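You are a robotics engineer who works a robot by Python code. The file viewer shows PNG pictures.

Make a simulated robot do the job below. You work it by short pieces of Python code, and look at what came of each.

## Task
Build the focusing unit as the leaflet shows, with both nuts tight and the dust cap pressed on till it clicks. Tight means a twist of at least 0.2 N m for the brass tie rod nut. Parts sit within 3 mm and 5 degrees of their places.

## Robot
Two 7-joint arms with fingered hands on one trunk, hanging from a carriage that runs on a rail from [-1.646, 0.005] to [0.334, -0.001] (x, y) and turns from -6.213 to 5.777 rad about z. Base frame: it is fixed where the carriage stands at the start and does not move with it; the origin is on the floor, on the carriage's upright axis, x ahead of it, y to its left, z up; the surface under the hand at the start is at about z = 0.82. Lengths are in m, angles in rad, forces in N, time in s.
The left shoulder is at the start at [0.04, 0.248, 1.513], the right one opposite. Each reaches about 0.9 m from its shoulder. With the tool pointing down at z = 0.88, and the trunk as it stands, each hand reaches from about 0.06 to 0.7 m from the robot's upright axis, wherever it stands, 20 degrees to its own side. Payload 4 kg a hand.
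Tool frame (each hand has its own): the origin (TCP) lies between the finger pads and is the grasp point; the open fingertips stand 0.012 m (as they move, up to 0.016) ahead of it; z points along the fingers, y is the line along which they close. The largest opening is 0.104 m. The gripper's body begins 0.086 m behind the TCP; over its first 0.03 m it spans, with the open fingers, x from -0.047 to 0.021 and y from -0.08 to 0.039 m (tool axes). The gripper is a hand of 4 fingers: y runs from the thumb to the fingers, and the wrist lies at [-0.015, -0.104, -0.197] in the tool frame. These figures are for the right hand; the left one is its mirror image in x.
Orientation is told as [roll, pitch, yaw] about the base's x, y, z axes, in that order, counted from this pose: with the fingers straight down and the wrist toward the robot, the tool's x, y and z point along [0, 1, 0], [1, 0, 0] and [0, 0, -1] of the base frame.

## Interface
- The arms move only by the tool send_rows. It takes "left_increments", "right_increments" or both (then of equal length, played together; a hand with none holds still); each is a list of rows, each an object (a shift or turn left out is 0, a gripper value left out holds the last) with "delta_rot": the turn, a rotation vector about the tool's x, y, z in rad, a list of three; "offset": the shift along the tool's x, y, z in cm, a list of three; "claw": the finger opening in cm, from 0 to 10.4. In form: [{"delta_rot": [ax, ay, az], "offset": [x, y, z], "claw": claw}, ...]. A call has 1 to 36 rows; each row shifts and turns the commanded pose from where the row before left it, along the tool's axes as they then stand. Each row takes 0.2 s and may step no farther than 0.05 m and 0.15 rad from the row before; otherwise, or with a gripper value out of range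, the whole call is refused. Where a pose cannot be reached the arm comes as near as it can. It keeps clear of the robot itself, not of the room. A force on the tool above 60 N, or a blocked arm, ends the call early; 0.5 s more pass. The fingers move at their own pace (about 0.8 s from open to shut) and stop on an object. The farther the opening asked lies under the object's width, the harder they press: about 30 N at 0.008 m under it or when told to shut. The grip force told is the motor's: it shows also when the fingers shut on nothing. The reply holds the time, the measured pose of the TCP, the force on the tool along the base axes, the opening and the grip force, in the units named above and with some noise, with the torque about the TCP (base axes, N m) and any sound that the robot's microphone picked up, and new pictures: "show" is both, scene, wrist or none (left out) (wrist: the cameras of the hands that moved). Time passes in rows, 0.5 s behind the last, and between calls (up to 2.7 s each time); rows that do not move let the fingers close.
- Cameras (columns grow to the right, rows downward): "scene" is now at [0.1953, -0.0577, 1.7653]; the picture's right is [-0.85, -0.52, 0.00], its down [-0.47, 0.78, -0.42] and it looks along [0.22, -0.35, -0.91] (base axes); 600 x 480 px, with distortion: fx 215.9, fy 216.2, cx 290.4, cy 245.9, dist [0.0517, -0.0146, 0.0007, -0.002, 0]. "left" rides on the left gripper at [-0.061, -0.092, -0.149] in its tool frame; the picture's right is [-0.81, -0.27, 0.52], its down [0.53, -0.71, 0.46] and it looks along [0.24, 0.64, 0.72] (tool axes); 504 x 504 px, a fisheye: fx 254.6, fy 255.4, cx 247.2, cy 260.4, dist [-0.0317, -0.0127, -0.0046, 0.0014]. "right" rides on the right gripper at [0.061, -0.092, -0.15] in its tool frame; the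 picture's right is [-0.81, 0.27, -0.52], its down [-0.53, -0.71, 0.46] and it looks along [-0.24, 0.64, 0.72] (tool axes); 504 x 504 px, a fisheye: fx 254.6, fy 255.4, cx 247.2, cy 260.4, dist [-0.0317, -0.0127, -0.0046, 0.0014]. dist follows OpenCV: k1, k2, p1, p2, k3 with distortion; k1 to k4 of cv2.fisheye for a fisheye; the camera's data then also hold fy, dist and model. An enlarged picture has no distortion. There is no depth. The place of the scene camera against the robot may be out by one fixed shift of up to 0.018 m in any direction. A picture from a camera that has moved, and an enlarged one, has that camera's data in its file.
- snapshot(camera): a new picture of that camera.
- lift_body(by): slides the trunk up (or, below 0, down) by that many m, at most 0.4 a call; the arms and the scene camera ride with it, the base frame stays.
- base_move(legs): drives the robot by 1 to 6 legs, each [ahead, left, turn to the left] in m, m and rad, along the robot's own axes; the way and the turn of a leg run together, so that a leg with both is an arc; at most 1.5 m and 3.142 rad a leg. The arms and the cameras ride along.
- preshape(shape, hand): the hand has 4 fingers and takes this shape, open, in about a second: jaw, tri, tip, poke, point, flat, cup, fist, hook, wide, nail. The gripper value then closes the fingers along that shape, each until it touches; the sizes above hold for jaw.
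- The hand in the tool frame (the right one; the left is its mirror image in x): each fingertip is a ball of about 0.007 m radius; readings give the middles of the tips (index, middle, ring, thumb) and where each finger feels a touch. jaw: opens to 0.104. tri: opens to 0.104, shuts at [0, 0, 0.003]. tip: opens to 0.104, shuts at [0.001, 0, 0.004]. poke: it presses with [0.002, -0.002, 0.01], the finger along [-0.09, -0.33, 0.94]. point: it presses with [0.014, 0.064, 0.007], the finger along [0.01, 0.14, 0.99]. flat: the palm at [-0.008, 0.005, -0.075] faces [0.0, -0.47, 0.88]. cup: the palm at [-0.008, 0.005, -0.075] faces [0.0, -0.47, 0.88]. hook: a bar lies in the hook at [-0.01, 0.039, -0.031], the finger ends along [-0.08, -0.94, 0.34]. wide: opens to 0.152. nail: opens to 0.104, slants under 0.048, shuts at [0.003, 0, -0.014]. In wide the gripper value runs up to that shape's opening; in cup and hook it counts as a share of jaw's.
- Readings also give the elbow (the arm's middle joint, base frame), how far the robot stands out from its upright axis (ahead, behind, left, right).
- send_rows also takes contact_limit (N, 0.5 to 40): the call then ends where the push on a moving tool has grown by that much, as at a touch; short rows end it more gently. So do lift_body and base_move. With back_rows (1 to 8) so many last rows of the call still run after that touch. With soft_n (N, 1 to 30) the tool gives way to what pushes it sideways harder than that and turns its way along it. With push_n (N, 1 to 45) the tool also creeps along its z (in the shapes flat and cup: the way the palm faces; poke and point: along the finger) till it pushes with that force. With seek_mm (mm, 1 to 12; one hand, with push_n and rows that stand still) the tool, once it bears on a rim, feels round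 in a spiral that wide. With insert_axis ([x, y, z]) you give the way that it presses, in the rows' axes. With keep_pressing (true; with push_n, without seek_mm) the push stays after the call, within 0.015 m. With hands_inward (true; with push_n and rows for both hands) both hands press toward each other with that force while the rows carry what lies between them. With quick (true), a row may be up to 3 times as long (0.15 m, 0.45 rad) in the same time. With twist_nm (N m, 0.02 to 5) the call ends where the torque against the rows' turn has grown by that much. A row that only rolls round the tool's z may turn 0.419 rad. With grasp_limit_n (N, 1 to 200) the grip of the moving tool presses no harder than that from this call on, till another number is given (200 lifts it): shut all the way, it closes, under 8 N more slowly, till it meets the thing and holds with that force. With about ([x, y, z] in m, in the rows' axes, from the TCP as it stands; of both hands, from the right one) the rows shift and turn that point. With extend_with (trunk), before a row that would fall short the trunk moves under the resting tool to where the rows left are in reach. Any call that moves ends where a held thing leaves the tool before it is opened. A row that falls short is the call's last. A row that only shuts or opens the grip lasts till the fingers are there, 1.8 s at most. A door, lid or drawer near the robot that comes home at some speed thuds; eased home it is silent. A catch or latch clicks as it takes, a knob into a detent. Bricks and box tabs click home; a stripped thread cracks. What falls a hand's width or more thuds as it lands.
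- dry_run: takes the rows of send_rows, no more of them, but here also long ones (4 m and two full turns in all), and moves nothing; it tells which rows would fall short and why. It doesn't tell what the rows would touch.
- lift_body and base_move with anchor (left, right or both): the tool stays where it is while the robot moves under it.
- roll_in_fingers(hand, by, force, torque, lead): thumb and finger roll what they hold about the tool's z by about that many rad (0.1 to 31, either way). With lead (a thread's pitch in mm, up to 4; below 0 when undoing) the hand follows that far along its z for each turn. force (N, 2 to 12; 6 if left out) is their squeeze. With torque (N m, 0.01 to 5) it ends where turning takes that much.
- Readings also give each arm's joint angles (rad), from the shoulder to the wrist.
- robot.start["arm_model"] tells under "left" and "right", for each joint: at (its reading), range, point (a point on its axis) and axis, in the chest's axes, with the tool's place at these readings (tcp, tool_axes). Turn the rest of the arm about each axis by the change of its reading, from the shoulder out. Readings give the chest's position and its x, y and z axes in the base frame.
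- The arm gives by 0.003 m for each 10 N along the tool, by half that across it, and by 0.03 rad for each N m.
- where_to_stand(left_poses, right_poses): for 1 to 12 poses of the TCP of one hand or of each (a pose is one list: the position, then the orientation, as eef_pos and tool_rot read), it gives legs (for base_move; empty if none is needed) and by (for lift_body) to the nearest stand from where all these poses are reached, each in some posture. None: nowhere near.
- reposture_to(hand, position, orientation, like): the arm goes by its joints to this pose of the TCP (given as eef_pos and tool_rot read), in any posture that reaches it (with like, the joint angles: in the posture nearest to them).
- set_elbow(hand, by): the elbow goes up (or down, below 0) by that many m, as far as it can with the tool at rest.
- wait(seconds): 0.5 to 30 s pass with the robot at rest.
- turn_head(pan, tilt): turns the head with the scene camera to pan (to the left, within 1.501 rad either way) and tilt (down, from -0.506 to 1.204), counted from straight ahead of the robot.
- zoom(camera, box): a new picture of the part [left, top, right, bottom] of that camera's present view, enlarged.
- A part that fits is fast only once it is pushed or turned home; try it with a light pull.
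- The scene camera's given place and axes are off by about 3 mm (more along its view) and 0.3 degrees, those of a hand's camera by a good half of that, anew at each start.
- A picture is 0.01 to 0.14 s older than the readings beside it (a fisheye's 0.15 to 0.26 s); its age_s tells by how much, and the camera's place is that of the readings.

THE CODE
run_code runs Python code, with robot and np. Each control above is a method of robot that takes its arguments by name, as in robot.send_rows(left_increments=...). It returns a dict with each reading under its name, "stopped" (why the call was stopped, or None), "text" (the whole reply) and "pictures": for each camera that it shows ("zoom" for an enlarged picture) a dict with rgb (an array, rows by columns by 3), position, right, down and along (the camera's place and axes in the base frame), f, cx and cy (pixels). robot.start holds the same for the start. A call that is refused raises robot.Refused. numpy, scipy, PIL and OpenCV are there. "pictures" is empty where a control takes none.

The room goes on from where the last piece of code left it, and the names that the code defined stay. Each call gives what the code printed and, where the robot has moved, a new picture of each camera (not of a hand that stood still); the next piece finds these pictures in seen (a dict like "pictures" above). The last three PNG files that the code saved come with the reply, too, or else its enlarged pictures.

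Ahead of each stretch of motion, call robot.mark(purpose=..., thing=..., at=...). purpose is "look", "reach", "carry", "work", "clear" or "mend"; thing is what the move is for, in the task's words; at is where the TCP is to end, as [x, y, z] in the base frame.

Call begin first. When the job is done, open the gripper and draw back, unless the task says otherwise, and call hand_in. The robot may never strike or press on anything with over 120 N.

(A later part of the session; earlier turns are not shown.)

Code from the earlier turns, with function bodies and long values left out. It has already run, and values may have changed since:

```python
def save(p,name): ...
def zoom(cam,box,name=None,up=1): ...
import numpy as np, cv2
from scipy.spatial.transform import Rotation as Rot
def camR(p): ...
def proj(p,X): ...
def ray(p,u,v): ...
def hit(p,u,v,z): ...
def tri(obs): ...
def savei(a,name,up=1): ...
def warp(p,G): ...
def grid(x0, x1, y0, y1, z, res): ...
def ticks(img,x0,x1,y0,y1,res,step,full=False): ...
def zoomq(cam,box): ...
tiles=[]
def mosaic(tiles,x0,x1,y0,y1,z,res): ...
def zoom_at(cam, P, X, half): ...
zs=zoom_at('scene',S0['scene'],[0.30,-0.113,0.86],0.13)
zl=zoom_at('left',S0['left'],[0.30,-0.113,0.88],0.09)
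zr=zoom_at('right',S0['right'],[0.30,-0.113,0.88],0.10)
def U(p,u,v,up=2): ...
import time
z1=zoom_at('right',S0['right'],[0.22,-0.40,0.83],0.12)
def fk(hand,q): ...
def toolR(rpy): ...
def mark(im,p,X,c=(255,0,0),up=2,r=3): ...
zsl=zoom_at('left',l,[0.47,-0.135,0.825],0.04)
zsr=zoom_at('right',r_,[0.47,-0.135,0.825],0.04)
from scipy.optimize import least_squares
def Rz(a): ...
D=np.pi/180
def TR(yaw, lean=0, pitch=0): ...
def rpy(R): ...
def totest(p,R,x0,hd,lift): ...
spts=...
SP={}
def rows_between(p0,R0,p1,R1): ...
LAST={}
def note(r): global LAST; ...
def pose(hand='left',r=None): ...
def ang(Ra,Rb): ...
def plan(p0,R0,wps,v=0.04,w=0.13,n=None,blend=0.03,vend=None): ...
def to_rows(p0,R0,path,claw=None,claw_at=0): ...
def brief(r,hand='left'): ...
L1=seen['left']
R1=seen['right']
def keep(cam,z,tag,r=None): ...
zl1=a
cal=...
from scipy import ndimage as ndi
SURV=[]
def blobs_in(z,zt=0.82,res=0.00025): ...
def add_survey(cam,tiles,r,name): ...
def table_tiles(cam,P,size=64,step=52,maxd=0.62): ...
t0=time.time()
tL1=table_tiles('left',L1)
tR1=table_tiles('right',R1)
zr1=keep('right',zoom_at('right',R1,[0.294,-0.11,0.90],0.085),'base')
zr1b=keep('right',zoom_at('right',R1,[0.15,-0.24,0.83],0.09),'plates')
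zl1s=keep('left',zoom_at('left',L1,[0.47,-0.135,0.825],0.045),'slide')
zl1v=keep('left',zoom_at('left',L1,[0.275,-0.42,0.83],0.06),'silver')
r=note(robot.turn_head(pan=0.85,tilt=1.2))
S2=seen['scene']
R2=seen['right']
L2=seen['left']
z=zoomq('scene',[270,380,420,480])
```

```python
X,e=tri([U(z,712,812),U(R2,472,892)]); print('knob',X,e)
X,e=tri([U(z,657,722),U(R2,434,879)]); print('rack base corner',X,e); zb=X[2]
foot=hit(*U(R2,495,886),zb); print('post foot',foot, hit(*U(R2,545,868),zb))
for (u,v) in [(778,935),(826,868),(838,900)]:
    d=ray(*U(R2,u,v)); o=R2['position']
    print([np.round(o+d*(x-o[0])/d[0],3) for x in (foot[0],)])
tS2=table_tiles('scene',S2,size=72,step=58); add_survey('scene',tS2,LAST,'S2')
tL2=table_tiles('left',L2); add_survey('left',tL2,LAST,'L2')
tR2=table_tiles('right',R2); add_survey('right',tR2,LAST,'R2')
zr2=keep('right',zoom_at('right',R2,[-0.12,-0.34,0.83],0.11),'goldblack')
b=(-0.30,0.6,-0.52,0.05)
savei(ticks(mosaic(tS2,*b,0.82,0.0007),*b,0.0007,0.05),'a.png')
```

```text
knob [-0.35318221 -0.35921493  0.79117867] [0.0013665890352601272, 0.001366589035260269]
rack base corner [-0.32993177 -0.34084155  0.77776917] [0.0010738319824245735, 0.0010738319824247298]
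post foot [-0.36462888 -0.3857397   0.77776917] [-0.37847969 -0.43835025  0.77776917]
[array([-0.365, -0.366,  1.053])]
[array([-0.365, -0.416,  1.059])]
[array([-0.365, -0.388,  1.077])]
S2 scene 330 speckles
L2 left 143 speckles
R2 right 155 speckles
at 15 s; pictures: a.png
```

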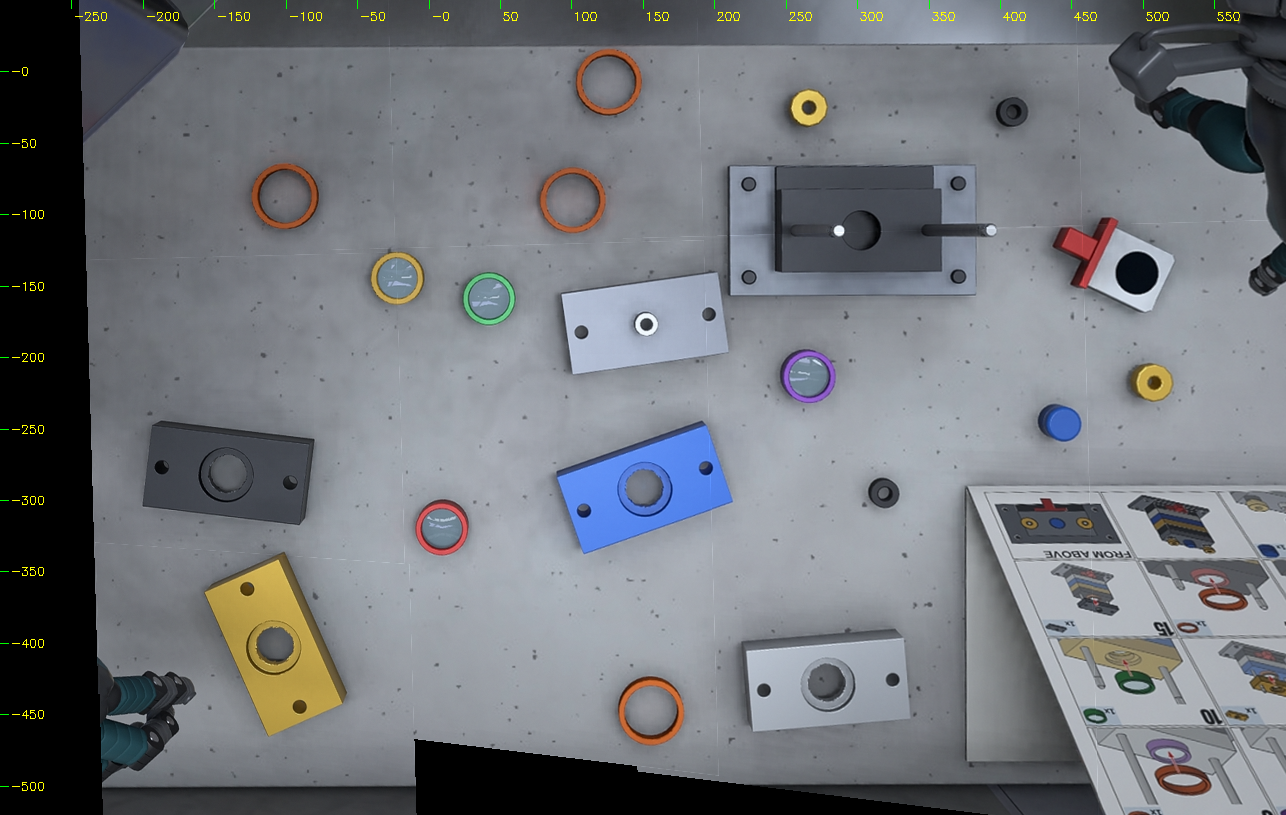

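```python
ba = r'''
from scipy.spatial import cKDTree
import scipy.sparse as sp
CAL={'left':np.zeros(6),'right':np.zeros(6),'zt':0.82,'stance':{0:np.zeros(3)},'extra':{}}
def surv_pose(S,mount,extra,stn):
    P=S['position'].copy(); R=S['R']
    if S['cam']!='scene':
        P=P+S['toolR']@mount[:3]; R=R@Rot.from_rotvec(S['toolR']@mount[3:]).as_matrix().T
    P=P+extra[:3]; R=R@Rot.from_rotvec(extra[3:]).as_matrix().T
    Q=Rz(stn[2]); P=Q@P+[stn[0],stn[1],0]; R=R@Q.T
    return P,R
def surv_pts(S,P,R,zt):
    d=S['d']@R; return (P+d*((zt-P[2])/d[:,2])[:,None])[:,:2]
def cur_pose(S):
    return surv_pose(S,CAL.get(S['cam'],np.zeros(6)),CAL['extra'].get(S['name'],np.zeros(6)),CAL['stance'].get(S['stance'],np.zeros(3)))
def coarse(A,B,rad=0.014,tol=0.0012):
    T=cKDTree(A); dif=np.array([A[j]-b for b in B for j in T.query_ball_point(b,rad)])
    c=cKDTree(dif); n=np.array([len(x) for x in c.query_ball_point(dif,tol)]); k=n.argmax()
    return dif[c.query_ball_point(dif[k],tol)].mean(0),n[k]
def match(S,ref,first):
    A=surv_pts(ref,*cur_pose(ref),CAL['zt']); B=surv_pts(S,*cur_pose(S),CAL['zt'])
    if len(A)<5 or len(B)<5: return []
    T=cKDTree(A)
    if first:
        try: sh,n=coarse(A,B)
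        except Exception: return []
        if n<6: return []
        B2=B+sh
        for tol in (0.002,0.0015,0.001):
            dd,j=T.query(B2); m=dd<tol
            if m.sum()<6: return []
            M=np.c_[B[m],np.ones(m.sum())]; W=np.linalg.lstsq(M,A[j[m]],rcond=None)[0]; B2=np.c_[B,np.ones(len(B))]@W
        B=B2
    dd,j=T.query(B); m=dd<0.0008
    return list(zip(np.nonzero(m)[0],j[m])) if m.sum()>=6 else []
def bundle(first=True,sig_p=0.0003,sig_r=0.0005,verbose=True,use=None):
    SS=[S for S in SURV if use is None or S['name'] in use]
    pairs=[]
    for a in range(len(SS)):
        for b in range(a):
            m=match(SS[a],SS[b],first)
            if m: pairs.append((a,b,np.array(m)))
    sts=sorted({S['stance'] for S in SS}); ref=REFST
    def unpack(x):
        C={'left':x[0:6],'right':x[6:12],'zt':x[12],'stance':{},'extra':{}}; k=13
        for s_ in sts: C['stance'][s_]=x[k:k+3]; k+=3
        for S in SS: C['extra'][S['name']]=x[k:k+6]; k+=6
        return C
    x0=np.r_[CAL['left'],CAL['right'],CAL['zt'],np.concatenate([CAL['stance'].get(s_,np.zeros(3)) for s_ in sts]),np.concatenate([CAL['extra'].get(S['name'],np.zeros(6)) for S in SS])]
    def res(x,split=False):
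        C=unpack(x); pts=[surv_pts(S,*surv_pose(S,C.get(S['cam'],np.zeros(6)),C['extra'][S['name']],C['stance'][S['stance']]),C['zt']) for S in SS]
        rr=[(pts[a][m[:,0]]-pts[b][m[:,1]]) for a,b,m in pairs]
        if split: return rr
        out=[x_.ravel()/0.0003 for x_ in rr]
        for c in ('left','right'): out+= [C[c][:3]/0.0015,C[c][3:]/0.003]
        out.append([(C['zt']-ZT0[0])/ZT0[1]])
        for s_ in sts: out.append(C['stance'][s_]/(np.array([1e-6]*3) if s_==ref else np.array([0.003,0.003,0.004])))
        for S in SS:
            e=C['extra'][S['name']]; out+=[e[:3]/(0.02 if S['cam']=='scene' else sig_p),e[3:]/(0.01 if S['cam']=='scene' else sig_r)]
        return np.concatenate(out)
    sol=least_squares(res,x0,x_scale=0.001,loss='soft_l1',f_scale=2.0)
    C=unpack(sol.x); CAL['left']=C['left'];CAL['right']=C['right'];CAL['zt']=C['zt'];CAL['stance'].update(C['stance']);CAL['extra'].update(C['extra'])
    if verbose:
        sd=np.sqrt(np.diag(np.linalg.inv(sol.jac.T@sol.jac)))
        for c,k in (('left',0),('right',6)): print(c,'mm',np.round(C[c][:3]*1000,2),'mrad',np.round(C[c][3:]*1000,2),'sd',np.round(sd[k:k+6]*1000,2))
        print('zt',round(C['zt']*1000,2),round(sd[12]*1000,2),{k:np.round(v*1000,2) for k,v in C['stance'].items()})
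        for S in SS: print(S['name'],np.round(C['extra'][S['name']]*1000,2))
        rr=res(sol.x,True); print('pairs',len(pairs),'rms mm',np.round(np.sqrt(np.mean(np.concatenate(rr)**2))*1000,3))
'''
open('ba.py','w').write(ba); exec(ba)
REFST=1; ZT0=(0.82,0.005)
for S in SURV: S['stance']=1 if S['name'].endswith('2') else 0
bundle(True,verbose=False); bundle(False)
for Z in [zl,zl1,L2]:
    pass
for S in SURV:
    if S['cam']!='scene': print(S['name'],np.round(S['toolR'].T@(S['position']-S['tcp'])*1000,2),np.round(Rot.from_matrix(S['toolR'].T@S['R'].T).as_rotvec()*1000,1))
```

```text
left mm [-2.7   0.27 -0.13] mrad [ 1.93  2.93 -6.26] sd [0.49 0.5  1.05 0.44 0.41 1.45]
right mm [0.73 0.73 0.05] mrad [ 1.75 -0.71 -2.2 ] sd [0.72 0.7  1.05 0.37 0.42 1.44]
zt 820.09 1.18 {0: array([ 0.4 , -0.47, -0.04]), 1: array([-0.,  0.,  0.])}
L0 [-0.1  -0.41 -0.98 -0.72 -0.56  0.18]
R0 [-0.21  0.82 -0.88 -0.91  0.11 -0.11]
S0 [-2.32  2.53 -6.92 -1.64  4.22 -2.67]
L1 [-0.11 -0.05  0.06  0.92 -0.56  0.22]
R1 [ 0.56 -0.1   0.34  1.11 -0.55 -0.13]
S2 [ 0.45  3.63 -7.39 -4.35 -0.56 -2.58]
L2 [ 0.5   0.12  0.7   0.15  0.27 -0.29]
R2 [-0.51 -0.11  0.21  0.25  0.37  0.31]
pairs 28 rms mm 0.108
L0 [ -61.05  -92.5  -150.46] [ -582.1  -842.3 -2488.1]
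R0 [  60.06  -93.16 -150.54] [-580.5  841.3 2486.5]
L1 [ -61.84  -92.41 -150.37] [ -581.9  -843.1 -2487.8]
R1 [  59.16  -93.66 -149.54] [-585.6  841.4 2484.8]
L2 [ -61.41  -91.81 -150.17] [ -582.1  -840.8 -2488.4]
R2 [  60.84  -90.18 -148.97] [-581.6  844.2 2486.5]
at 15 s; pictures: none, as the robot has not moved
```

```python
bundle(False,sig_p=0.0007,sig_r=0.001)
loc = r'''
def build_map():
    global MAP,MAPW,ZT
    pts=[];w=[]
    for S in SURV:
        P,R=cur_pose(S); X=surv_pts(S,P,R,CAL['zt']); pts.append(X); w.append(np.full(len(X),0.4 if S['cam']=='scene' else 1.0))
    pts=np.vstack(pts); w=np.concatenate(w); T=cKDTree(pts); used=np.zeros(len(pts),bool); M=[];W=[]
    for i in np.argsort(-w):
        if used[i]: continue
        j=[k for k in T.query_ball_point(pts[i],0.0006) if not used[k]]; used[j]=True
        M.append(np.average(pts[j],0,w[j])); W.append(w[j].sum())
    MAP=np.array(M); MAPW=np.array(W); ZT=CAL['zt']
def withpose(z,P,R):
    z=dict(z); z['position']=np.array(P); z['right'],z['down'],z['along']=R[0],R[1],R[2]; return z
def fixview(z,name):
    S=[S for S in SURV if S['name']==name][0]; return withpose(z,*cur_pose(S))
'''
open('loc.py','w').write(loc); exec(loc); build_map(); print(len(MAP),(MAPW>1.2).sum())
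zlF,zrF,zsF,zl1F,zr1F=fixview(zl,'L0'),fixview(zr,'R0'),fixview(zs,'S0'),fixview(zl1,'L1'),fixview(zr1,'R1')
zs2=fixview(zoom_at('scene',S2,[0.294,-0.11,0.88],0.10),'S2'); savei(zs2['rgb'],'a.png',2)
obs={'rodA':[U(zsF,405,316),U(zlF,143,218),U(zrF,693,223),U(zl1F,112,160),U(zr1F,834,160)],
'rodB':[U(zsF,733,527),U(zlF,333,556),U(zrF,281,449),U(zl1F,966,219),U(zr1F,484,409)],
'blk -x-y':[U(zsF,831,503),U(zlF,362,429),U(zrF,584,752),U(zl1F,607,254),U(zr1F,553,977)],
'blk +x-y':[U(zsF,489,285),U(zlF,190,157),U(zrF,877,498),U(zl1F,66,205),U(zr1F,848,657)],
'blk -x+y':[U(zsF,719,699),U(zlF,239,457),U(zl1F,668,511),U(zr1F,272,825)],
'blk +x+y':[U(zsF,371,467),U(zl1F,70,393),U(zr1F,637,516)],
'ledge -x+y':[U(zsF,688,758),U(zlF,205,450),U(zrF,328,650),U(zl1F,650,591),U(zr1F,192,825)],
'ledge +x+y':[U(zsF,344,533),U(zlF,77,196),U(zrF,680,414),U(zl1F,72,457),U(zr1F,560,527)],
'bp -x+y':[U(zsF,790,831),U(zlF,251,539),U(zrF,202,745),U(zl1F,877,651),U(zr1F,52,954)],
}
BP={}
for k,o in obs.items():
    X,e=tri(o); BP[k]=X; print(k,np.round(X*1000,2),np.round(np.array(e)*1000,2))
```

```text
left mm [-2.33  0.19 -0.13] mrad [ 1.82  2.88 -4.61] sd [0.89 0.81 1.09 0.69 0.65 1.89]
right mm [1.63 0.54 0.1 ] mrad [ 1.59 -0.74 -0.64] sd [1.12 0.99 1.08 0.61 0.69 1.86]
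zt 820.56 1.42 {0: array([ 0.4 , -0.66,  0.11]), 1: array([-0.,  0., -0.])}
L0 [-0.32 -0.47 -1.06 -0.67 -1.01  0.25]
R0 [-0.24  0.94 -0.87 -1.37 -0.06 -0.22]
S0 [-2.02  2.84 -7.52 -1.47  4.19 -4.25]
L1 [-0.2  -0.15  0.16  1.18 -0.54  0.28]
R1 [ 0.93 -0.23  0.43  1.25 -0.42 -0.16]
S2 [ 0.82  4.01 -8.   -4.16 -0.6  -4.01]
L2 [ 0.46 -0.11  0.82  0.43  0.41 -0.12]
R2 [-0.49  0.15  0.32  0.48  0.45  0.46]
pairs 28 rms mm 0.107
387 290
rodA [ 337.38 -111.97  980.26] [0.22 0.29 0.06 0.24 0.6 ]
rodB [ 249.63 -111.89  980.4 ] [0.13 0.22 0.16 0.13 0.17]
blk -x-y [ 240.26 -139.51  854.38] [0.34 0.47 1.39 0.51 0.74]
blk +x-y [ 346.79 -139.53  853.98] [0.36 0.72 0.25 0.22 0.31]
blk -x+y [240.16 -84.24 853.84] [0.1  0.22 0.09 0.38]
blk +x+y [346.94 -84.78 855.06] [0.23 0.79 0.68]
ledge -x+y [240.2  -68.58 836.42] [0.17 0.27 0.34 0.09 0.19]
ledge +x+y [347.07 -68.69 835.72] [0.57 0.91 0.02 0.4  0.33]
bp -x+y [209.31 -67.59 830.  ] [0.18 0.18 0.2  0.21 0.09]
at 15 s; pictures: a.png
```

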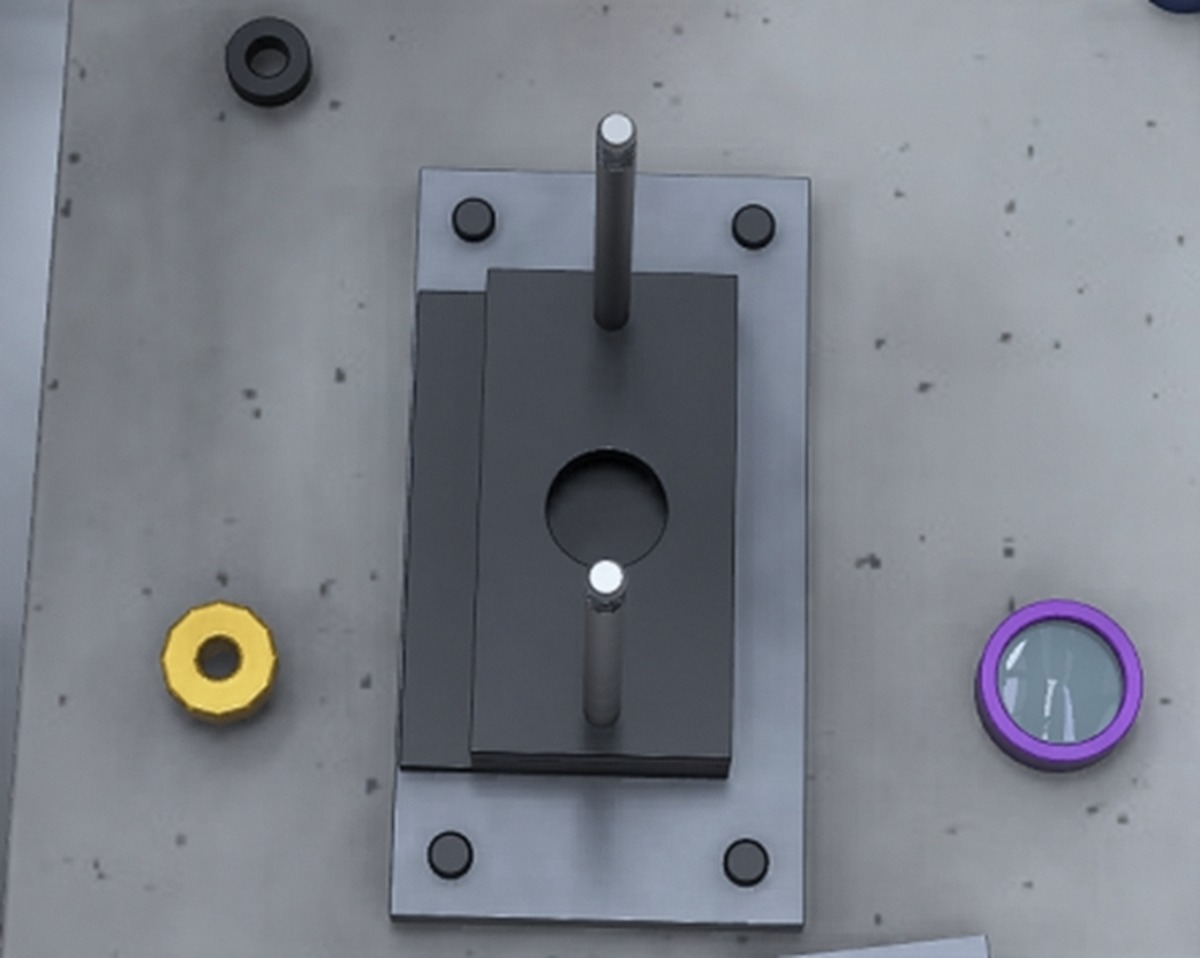

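```python
robot.mark(purpose='reach',thing='filter slide',at=[0.447,-0.12,0.88])
r=note(robot.preshape(shape='tip',hand='left')); brief(r)
P=robot.snapshot(camera='scene')['pictures']['scene']
pl,Rl=pose('left')
z=zoom_at('scene',P,pl+Rl@[0,-0.02,-0.05],0.11); savei(z['rgb'],'a.png',2)
zslF,zsrF,zl1sF=fixview(zsl,'L0'),fixview(zsr,'R0'),fixview(zl1s,'L1')
savei(zl1s['rgb'],'b.png',2)
for k,(b,c) in spts.items():
    X,e=tri([U(zslF,*b),U(zsrF,*c)]); SP[k]=X; print(k,np.round(X*1000,1),np.round(e[0]*1000,1))
```

```text
t 16.4 stopped: None | pos [ 445.5  -88.4 1019. ] rpy [ -0.17  -0.34 -55.29] F [0.0, 0.5, -0.3] T [0.02, 0.01, -0.02] w 0.1015 g 0.2
   q [0.25, 1.251, -0.967, 1.934, 0.354, -0.602, 0.998] elbow [0.3609, 0.3083, 1.3926] chest z 1.5129
    left_fingertips: [[-0.0008, 0.0563, 0.0026], [0.0088, -0.003, -0.0425], [0.025, -0.0072, -0.0499], [0.0003, -0.0587, 0.0021]]
tab end A [ 440.2 -110.9  835.5] 0.4
tab end B [ 433.8 -123.9  836.8] 0.2
tab bottom B [ 433.8 -123.7  822.4] 0.4
fl A back [ 473.3 -106.3  836.3] 0.1
fl A front [ 468.7 -103.6  835.6] 0.2
fl B back [ 450.8 -152.3  836.5] 0.0
fl B front [ 446.1 -149.9  836.6] 0.1
fl B bottom [ 446.4 -150.1  821.7] 0.2
nose A [ 515.2 -133.6  830.1] 0.2
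side A [ 513.3 -129.4  830.1] 0.0
nose B [ 498.7 -167.6  830.3] 0.0
side B [ 493.8 -168.8  831. ] 0.2
lens [ 488.  -141.9  831.3] 0.1
at 16 s; pictures: scene, a.png, b.png
```

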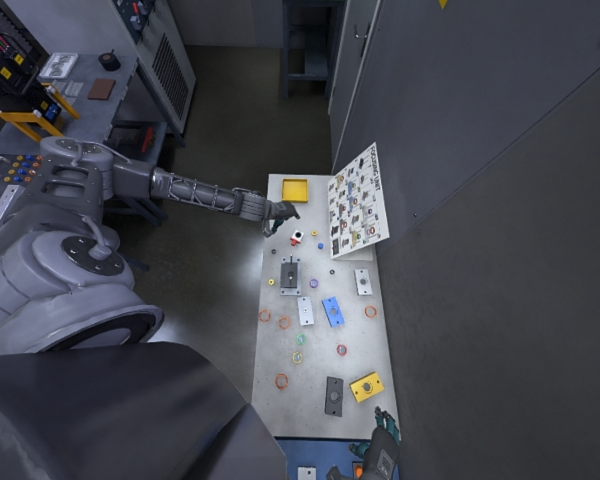

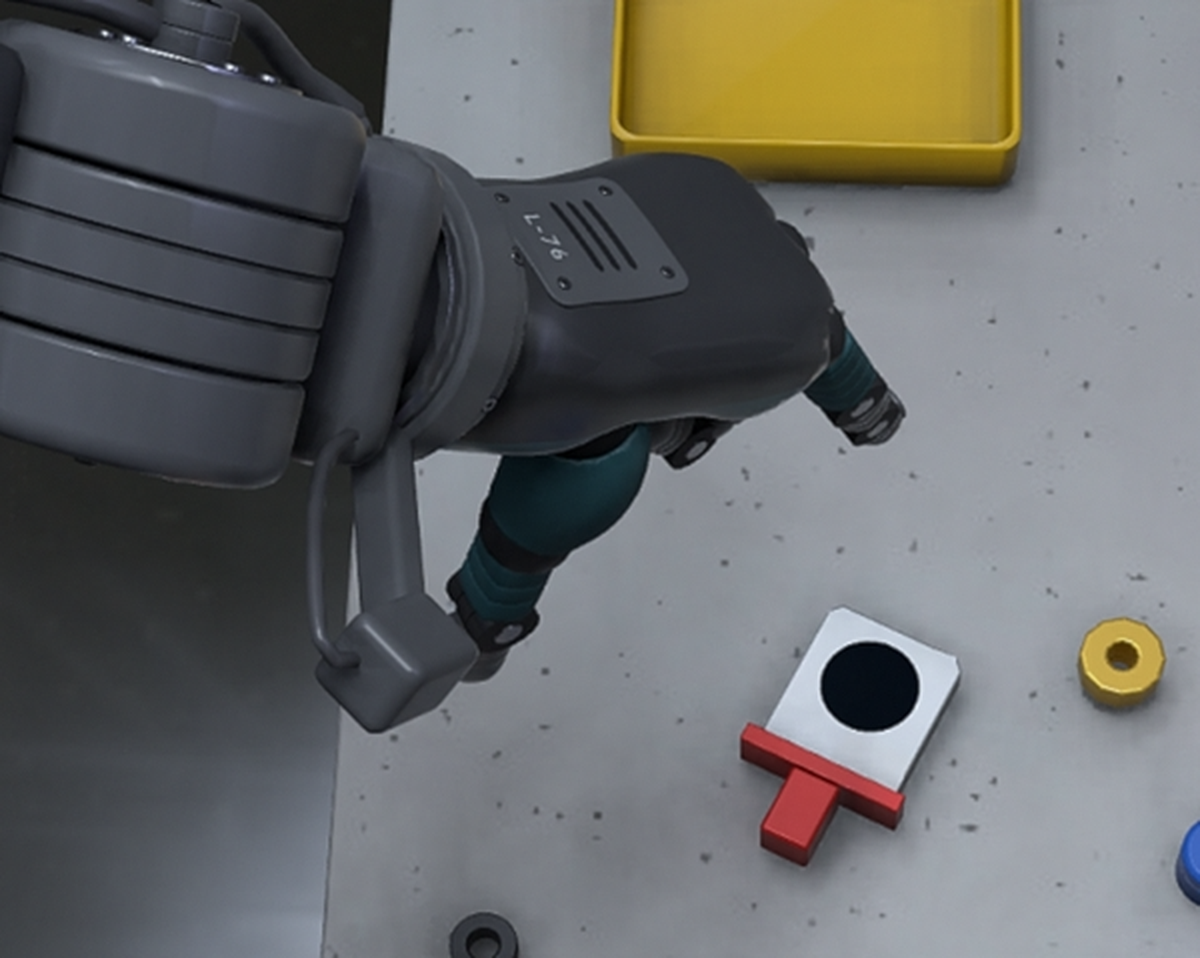

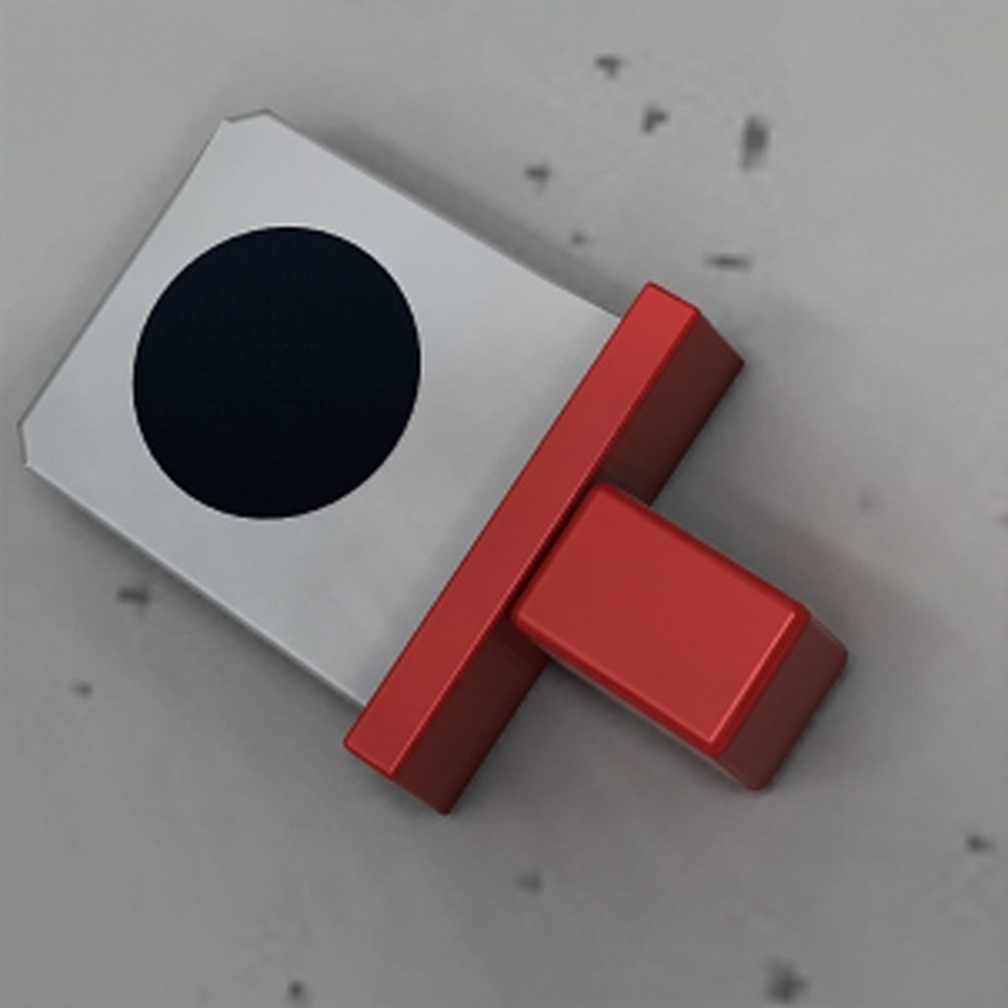

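```python
ctl = r'''
RODS=[np.array([0.33740,-0.11195]),np.array([0.24963,-0.11189])]; ZROD=0.9803; CEN=(RODS[0]+RODS[1])/2; STACK=[0.8542]
def hand_spheres(w,shape):
    S=[((0.015,-0.104,-0.197),0.066),((0.015,-0.068,-0.149),0.044),((-0.061,-0.095,-0.155),0.024),((-0.035,-0.082,-0.15),0.012)]
    for t in np.linspace(0,1,6):
        for x in (-0.004,0.0115,0.027): S.append(((x,-0.05+0.07*t,-0.122+0.045*t),0.02))
    h=w/2+0.007
    S+=[((-0.002,-0.035,-0.085),0.02),((-0.002,-0.02-0.45*h,-0.05),0.018),((0,-0.008-0.85*h,-0.02),0.011),((0,-h,0.002),0.007)]
    xs={'tip':[0.0],'nail':[0.0],'tri':[-0.007,0.01],'jaw':[-0.006,0.011,0.028]}[shape]
    for x in xs: S+=[((x,0.028+0.2*h,-0.062),0.011),((x,0.025+0.6*h,-0.035),0.011),((x,0.008+0.95*h,-0.014),0.009),((x,h,0.003),0.007)]
    for x in [0.011,0.03][len(xs)-1:]: S+=[((x,0.03,-0.04),0.012),((x,0.01,-0.038),0.011),((x,-0.005,-0.046),0.009)]
    return np.array([s[0] for s in S]),np.array([s[1] for s in S])
def dbox(X,lo,hi):
    d=np.maximum(np.array(lo)-X,X-np.array(hi)); return np.linalg.norm(np.maximum(d,0),axis=1)+np.minimum(d.max(1),0)
def clear(path,w,shape,held=None,skip=()):
    C,r=hand_spheres(w,shape); out={}
    if held is not None: C=np.vstack([C,held[0]]); r=np.r_[r,held[1]]
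    fine=[]
    for (a,Ra),(b,Rb) in zip(path[:-1],path[1:]):
        rv=Rot.from_matrix(Ra.T@Rb).as_rotvec()
        fine+=[(a+(b-a)*t,Ra@Rot.from_rotvec(rv*t).as_matrix()) for t in (0,.25,.5,.75)]
    fine.append(path[-1])
    for i,(p,R) in enumerate(fine):
        X=p+C@R.T; ds={}
        for k,c in enumerate(RODS): ds['rod'+'AB'[k]]=np.hypot(np.linalg.norm(X[:,:2]-c,axis=1),np.maximum(X[:,2]-ZROD,0))-0.004-r
        ds['stack']=dbox(X,[0.2402,-0.1396,0.82],[0.347,-0.0843,STACK[0]])-r
        ds['wall']=X[:,1]+0.498-r; ds['table']=X[:,2]-ZT-r
        a=np.array([-0.287,0.82]); b=np.array([-0.447,1.085]); t=np.clip((X[:,1:]-a)@(b-a)/((b-a)@(b-a)),0,1)
        d2=np.linalg.norm(X[:,1:]-a-t[:,None]*(b-a),axis=1); inside=(X[:,1]<a[0]+(X[:,2]-a[1])*(b[0]-a[0])/(b[1]-a[1]))&(X[:,2]<1.085); d2[inside]=0
        ds['leaflet']=np.hypot(d2,np.maximum(0.372-X[:,0],0))-r
        for k,d in ds.items():
            if k in skip: continue
            j=d.argmin()
            if k not in out or d[j]<out[k][0]: out[k]=(d[j],i/4,j)
    return {k:(round(v[0]*1000,1),v[1],int(v[2])) for k,v in out.items() if v[0]<0.04}
ls=[S for S in SURV if S['cam']=='left']
MOUNT={'p':np.mean([S['toolR'].T@(S['position']-S['tcp']) for S in ls],0)+CAL['left'][:3],
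       'R':Rot.from_rotvec(CAL['left'][3:]).as_matrix()@Rot.from_matrix([S['toolR'].T@S['R'].T for S in ls]).mean().as_matrix()}
LOCS=[]; CUR={}
def solve_pose(S,P0,R0,sp_,sr_):
    T=cKDTree(MAP); B=surv_pts(S,P0,R0,ZT); sh,n=coarse(MAP,B,rad=0.012 if S['cam']!='scene' else 0.02)
    x=np.r_[sh,0,0,0,0]
    f=lambda x:(P0+x[:3],R0@Rot.from_rotvec(x[3:]).as_matrix().T)
    for tol in (0.002,0.0012,0.0007,0.0005):
        B=surv_pts(S,*f(x),ZT); dd,j=T.query(B); m=dd<tol
        wt=np.sqrt(np.minimum(MAPW[j[m]],3)/3)[:,None]
        sol=least_squares(lambda x:np.r_[((surv_pts(S,*f(x),ZT)[m]-MAP[j[m]])*wt).ravel()/0.00012,x[:3]/sp_,x[3:]/sr_],x,x_scale=0.001,loss='soft_l1'); x=sol.x
    e=surv_pts(S,*f(x),ZT)[m]-MAP[j[m]]; sd=np.sqrt(np.diag(np.linalg.inv(sol.jac.T@sol.jac)))
    return f(x),int(m.sum()),np.sqrt(np.mean(e**2)),x,sd
def pick_tiles(cam,P,n,size):
    X=np.c_[MAP,np.full(len(MAP),ZT)]; uv=proj(P,X); im=np.asarray(P['rgb']).astype(float); H,W=im.shape[:2]
    ok=np.isfinite(uv).all(1)&(uv[:,0]>8)&(uv[:,0]<W-8)&(uv[:,1]>8)&(uv[:,1]<H-8)&(MAPW>0.7)
    dist=np.linalg.norm(X-P['position'],axis=1)
    if cam!='scene': ok&=(np.hypot(uv[:,0]-P['cx'],uv[:,1]-P['cy'])<215)&((P['position'][2]-ZT)/dist>0.42)
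    uv=uv[ok]; g=cv2.blur(im,(5,5))[uv[:,1].astype(int),uv[:,0].astype(int)]
    uv=uv[(g.mean(1)>85)&((g.max(1)-g.min(1))<0.2*g.mean(1))]; out=[]
    for k in range(n):
        if len(uv)<3: break
        cs=np.array([(u,v) for u in range(size//2,W-size//2,8) for v in range(size//2,H-size//2,8) if cam=='scene' or np.hypot(abs(u-P['cx'])+size/2,abs(v-P['cy'])+size/2)<262])
        ins=(np.abs(uv[None]-cs[:,None]).max(2)<size/2-8); c=ins.sum(1); i=c.argmax()
        if c[i]<2: break
        u,v=cs[i]; out.append(zoomq(cam,[u-size/2,v-size/2,u+size/2,v+size/2])); uv=uv[~ins[i]]
    return out
def locate(cam='left',n=7,quiet=False):
    P=robot.snapshot(camera=cam)['pictures'][cam]
    tl=pick_tiles(cam,P,n,96 if cam!='scene' else 70); X=[]
    for t in tl:
        for x in blobs_in(t,ZT):
            if not any(np.linalg.norm(x-y)<0.0015 for y in X): X.append(x)
    X=np.array(X); R0=camR(P); P0=np.array(P['position']); d=(X-P0)@R0.T; d/=np.linalg.norm(d,axis=1)[:,None]
    S={'cam':cam,'d':d,'position':P0,'R':R0,'t':LAST['time_s'],'stance':STANCE[0],'name':'%s%d'%(cam,len(LOCS))}
    if cam!='scene':
        S['tcp'],S['toolR']=pose(cam); P0,R0=surv_pose(S,CAL[cam],np.zeros(6),np.zeros(3))
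    (Pc,Rc),m,rms,x,sd=solve_pose(S,P0,R0,0.002 if cam!='scene' else 0.015,0.003 if cam!='scene' else 0.008)
    S['P'],S['Rc']=Pc,Rc; S['sd']=sd; LOCS.append(S); S['pic']=P; CUR[cam]=S
    if cam=='left':
        Rt=Rc.T@MOUNT['R'].T; pt=Pc-Rt@MOUNT['p']; S['pt'],S['Rt']=pt,Rt
        if not quiet: print('locate: n',m,'of',len(X),'rms',round(rms*1000,3),'sd',np.round(sd*1000,2),'\n   TCP in map',np.round(pt*1000,2),'rpy',np.round(rpy(Rt)/D,2),'map-reading',np.round((pt-S['tcp'])*1000,2),np.round(Rot.from_matrix(Rt@S['toolR'].T).as_rotvec()*1000,1))
    elif not quiet: print('locate',cam,'n',m,'of',len(X),'rms',round(rms*1000,3),np.round(x*1000,1))
    return S
def view(cam,X,half):
    S=CUR[cam]; z=zoom_at(cam,withpose(S['pic'],S['P'],S['Rc']),X,half); return withpose(z,S['P'],S['Rc'])
def here():
    """TCP in the map frame: from the last locate, carried on by the readings"""
    p,R=pose('left'); S=CUR.get('left')
    if S is None or S['stance']!=STANCE[0]: return p,R
    return p+(S['pt']-S['tcp']), (S['Rt']@S['toolR'].T)@R
STANCE=[1]
def prep(wps,claw=None,claw_at=0,w_chk=None,shape=None,held=None,skip=(),start=None,dry=True,**kw):
    p0,R0=start or here(); path=plan(p0,R0,wps,**kw); rows=to_rows(p0,R0,path,claw,claw_at)
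    w=w_chk if w_chk is not None else (claw if claw is not None else LAST['left_width'])
    c=clear([(p0,R0)]+path,w,shape or LAST['left_shape'],held,skip)
    d=robot.dry_run(left_increments=rows)['text'].split('\n')[0] if dry and len(rows)<=36 else ''
    print('rows',len(rows),'clear',c,d); return rows
def send(rows,**kw):
    r=note(robot.send_rows(left_increments=rows,**kw)); brief(r); return r
def mk(purpose,thing,at): robot.mark(purpose=purpose,thing=thing,at=[round(float(a),4) for a in at])
'''
open('ctl.py','w').write(ctl); exec(ctl)
locate()
Rg=TR(-116,20); gp=np.array([0.4462,-0.1213,ZT+0.0097]); pg=gp-Rg@[0,0,0.003]
rows=prep([(pg+[0,0,0.07],Rg),(pg+[0,0,0.03],Rg)],claw=0.036)
```

```text
locate: n 135 of 140 rms 0.075 sd [0.07 0.08 0.06 0.22 0.18 0.08] 
   TCP in map [ 446.02  -88.58 1019.52] rpy [ -0.16  -0.28 -55.28] map-reading [ 0.52 -0.18  0.52] [1.1 0.4 0.2]
rows 11 clear {'table': (np.float64(32.7), 11.0, 29)} every row is in reach
at 16 s; pictures: scene, 395_zoom.png, 396_zoom.png, 397_zoom.png
```

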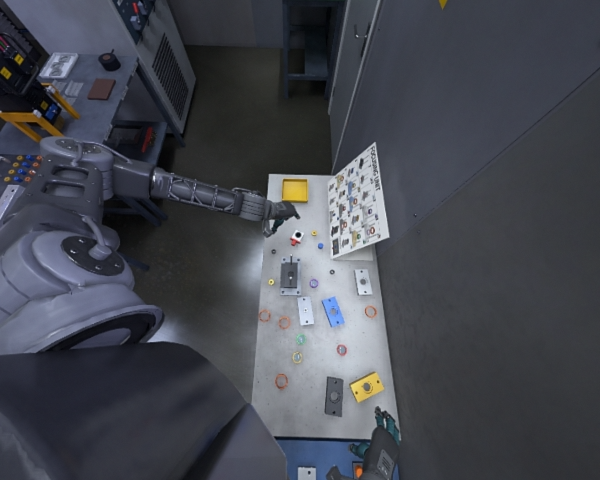

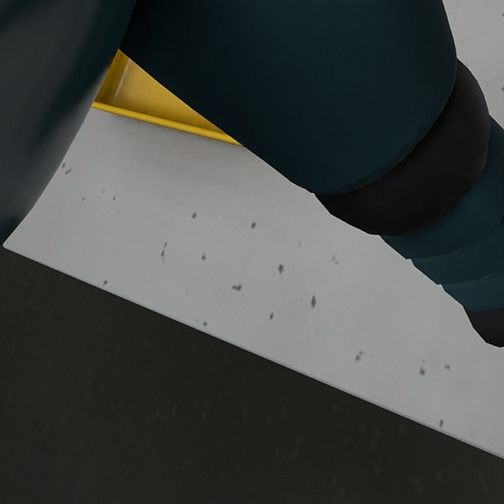

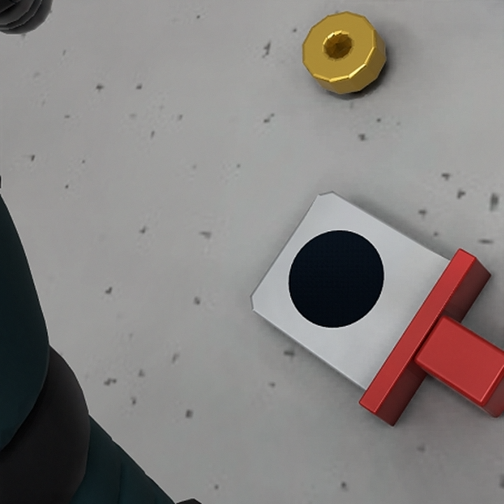

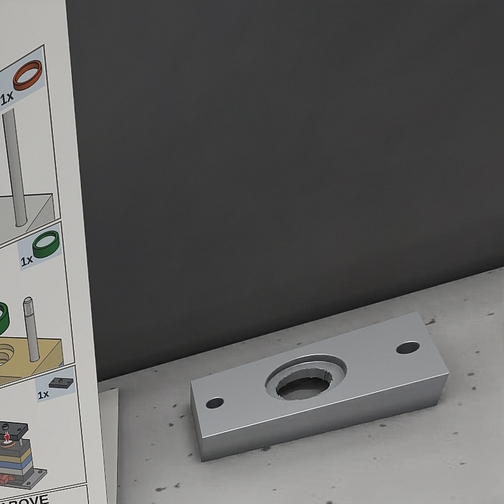

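```python
p0,R0=here(); Ri=TR(-180,20); pin=np.array([CEN[0],-0.0664,0.8362+0.0097])-Ri@[0,0,0.003]
seq=[(pg+[0,0,0.03],Rg),(pg,Rg),(pg+[0,0,0.05],Rg),(pin+[0,0.07,0.04],Ri),(pin+[0,0.055,0.0],Ri),(pin,Ri)]
d=robot.dry_run(left_increments=to_rows(p0,R0,seq))['text'].split('\n')[0]; print(d)
if d.startswith('every'):
    mk('reach','filter slide',pg+[0,0,0.03]); send(rows); locate()
    z=view('left',[0.46,-0.128,0.835],0.04); savei(z['rgb'],'a.png',2)
```

```text
every row is in reach
t 19.1 stopped: None | pos [ 444.9 -121.1  864.2] rpy [  20.05   -0.23 -115.97] F [-0.5, -0.3, 0.1] T [0.01, -0.03, 0.01] w 0.035 g 0.1
   q [0.819, 0.887, -1.887, 1.248, 0.548, 0.168, 0.033] elbow [0.3903, 0.182, 1.3517] chest z 1.5129
    left_fingertips: [[-0.0005, 0.0253, 0.0036], [0.0091, -0.004, -0.0471], [0.0253, -0.007, -0.0556], [0.0, -0.0259, 0.0024]]
    left joints allow a turn about the tool's z of: [4.189, -0.175]
locate: n 80 of 91 rms 0.047 sd [0.05 0.04 0.06 0.17 0.09 0.13] 
   TCP in map [ 445.76 -120.73  865.11] rpy [  19.95   -0.23 -115.87] map-reading [0.86 0.37 0.91] [0.7 1.6 1.8]
at 20 s; pictures: scene, left, a.png
```

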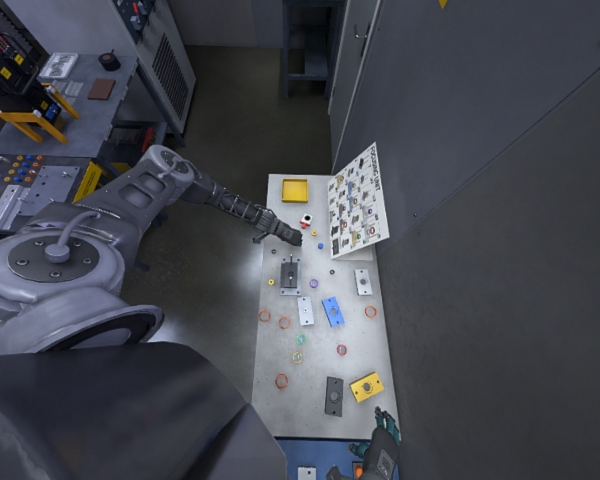

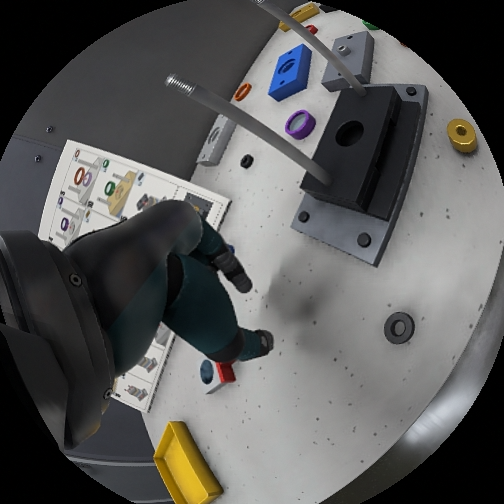

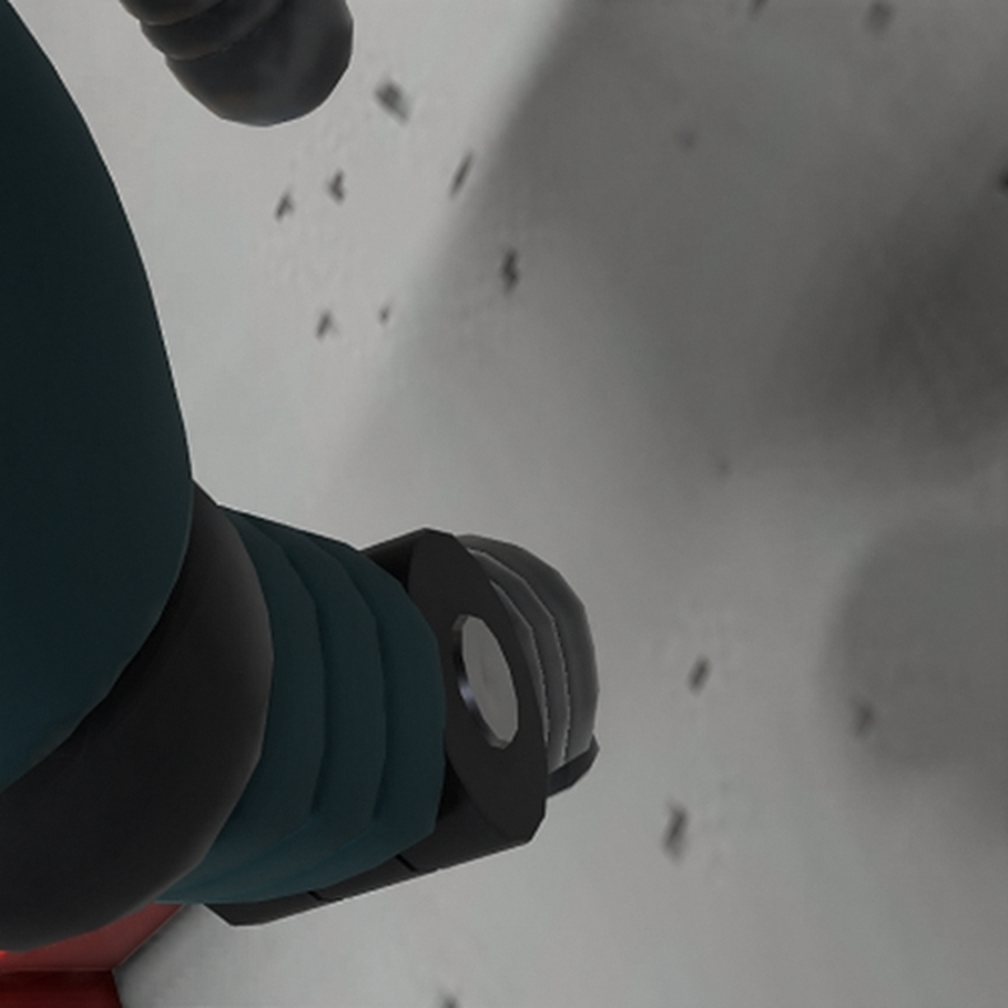

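```python
zs3=view('left',[0.2935,-0.085,0.842],0.042); savei(np.clip(np.asarray(zs3['rgb'])*2.5,0,255),'a.png',2)
def face_view(z,x0,x1,z0,z1,y,res):
    X,Z=np.meshgrid(np.arange(x1,x0,-res),np.arange(z1,z0,-res)); G=np.stack([X,np.full_like(X,y),Z],-1); w,ok=warp(z,G); w=np.ascontiguousarray(np.clip(w*3.0,0,255).astype(np.uint8))
    for x in np.arange(np.ceil(x0*200)/200,x1,0.005):
        u=int(round((x1-x)/res)); cv2.line(w,(u,0),(u,10),(0,255,0),1); cv2.putText(w,'%.0f'%(x*1000),(u-10,22),0,0.35,(255,255,0),1)
    for zz in np.arange(np.ceil(z0*500)/500,z1,0.002):
        v=int(round((z1-zz)/res)); cv2.line(w,(0,v),(10,v),(0,255,0),1); cv2.putText(w,'%.0f'%(zz*1000),(12,v+4),0,0.35,(255,255,0),1)
    return w
savei(face_view(zs3,0.235,0.352,0.828,0.862,-0.0843,0.0001),'b.png')
zn=view('left',[0.263,-0.027,0.83],0.02); savei(zn['rgb'],'c.png',1.5)
zsp=view('left',[0.405,-0.029,0.824],0.02); zrt=view('left',[*RODS[0],0.97],0.015)
```

```text
at 20 s; pictures: a.png, b.png, c.png
```

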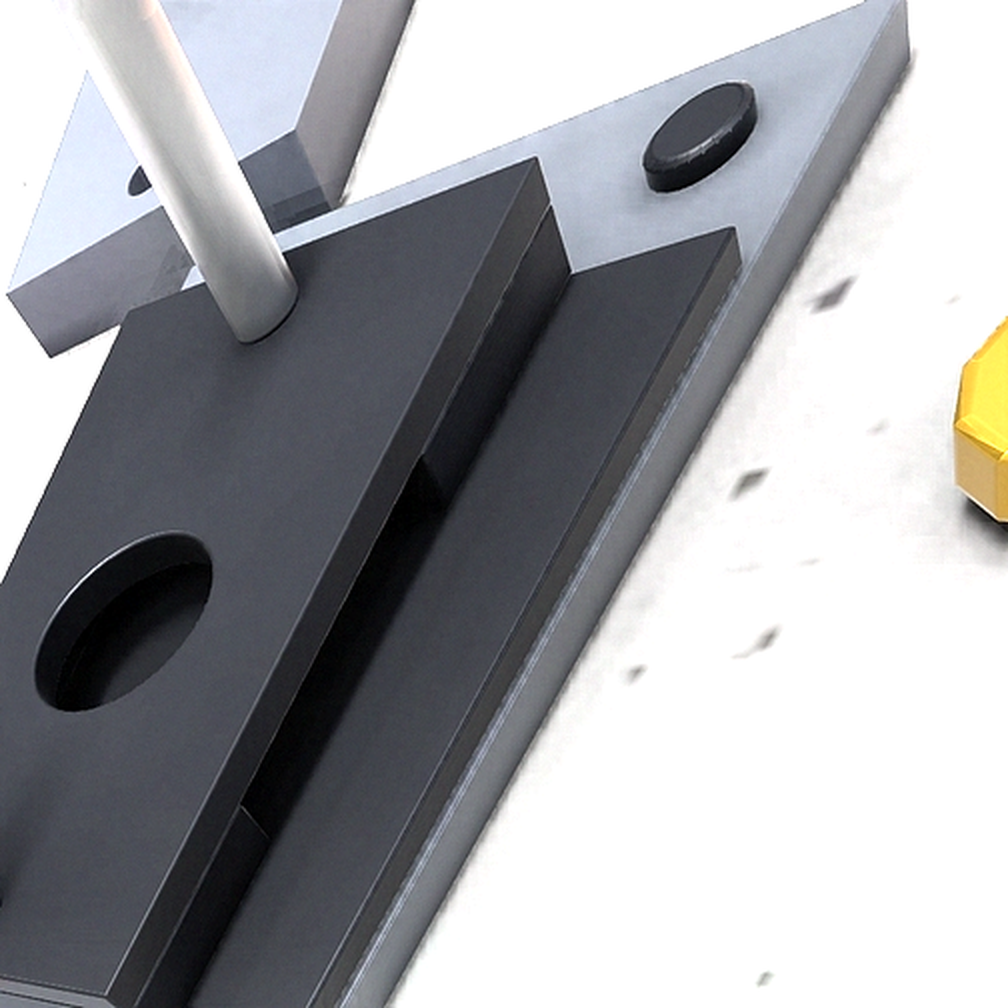

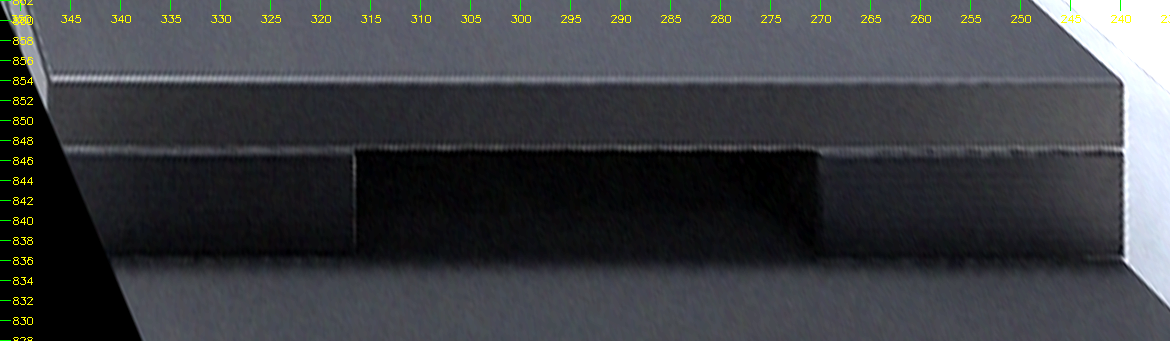

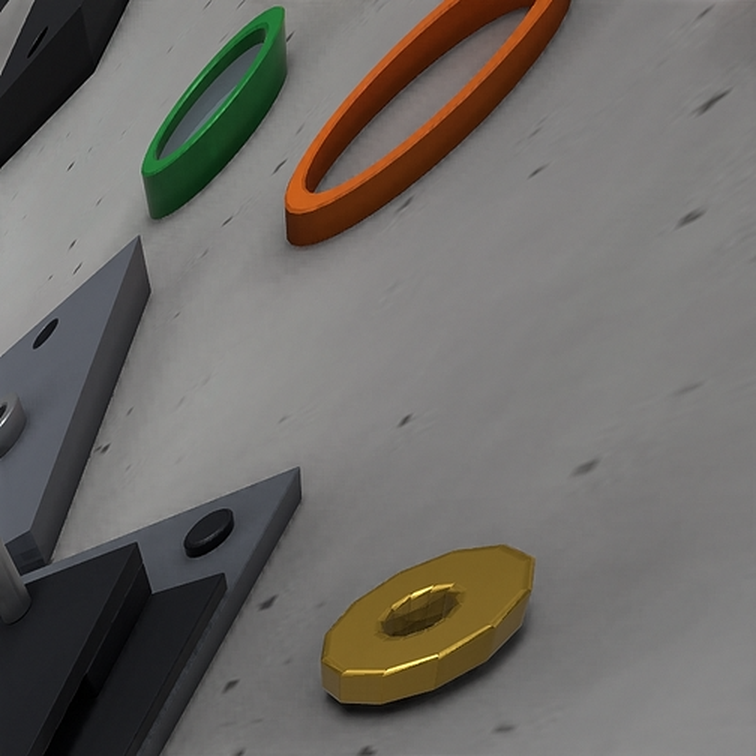

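```python
mk('reach','filter slide',pg)
rows=prep([(pg,Rg)],v=0.012)
rows.append({'claw':0.0})
r=send(rows,grasp_limit_n=25); locate()
locate('scene')
z=view('scene',[0.465,-0.13,0.83],0.06); savei(z['rgb'],'a.png',2)
z=view('left',[0.46,-0.128,0.83],0.04); savei(z['rgb'],'b.png',2)
```

```text
rows 5 clear {'table': (np.float64(2.7), 5.0, 29)} every row is in reach
t 21.6 stopped: None | pos [ 443.6 -122.5  835. ] rpy [  20.23    0.17 -116.37] F [-0.5, -0.4, 3.8] T [-0.03, 0.01, 0.01] w 0.0202 g 0.0
   q [0.766, 0.791, -1.881, 1.094, 0.543, 0.22, 0.035] elbow [0.3785, 0.16, 1.3252] chest z 1.5129
    left_fingertips: [[0.0001, 0.0198, 0.0034], [0.0088, -0.0039, -0.0477], [0.0253, -0.007, -0.0556], [0.0003, -0.0174, 0.0033]]
    left_touch: [[-0.0029, 0.0211, 0.0122], -, -, -]
    left joints allow a turn about the tool's z of: [4.189, -1.396]
locate: n 74 of 79 rms 0.061 sd [0.04 0.03 0.04 0.13 0.09 0.12] 
   TCP in map [ 445.01 -123.21  833.98] rpy [  20.14    0.3  -116.36] map-reading [ 1.41 -0.71 -1.02] [2.6 0.3 0.2]
locate scene n 289 of 297 rms 0.096 [ 1.3  4.8 -7.9 -5.  -0.1 -4.1]
at 22 s; pictures: scene, left, a.png, b.png
```

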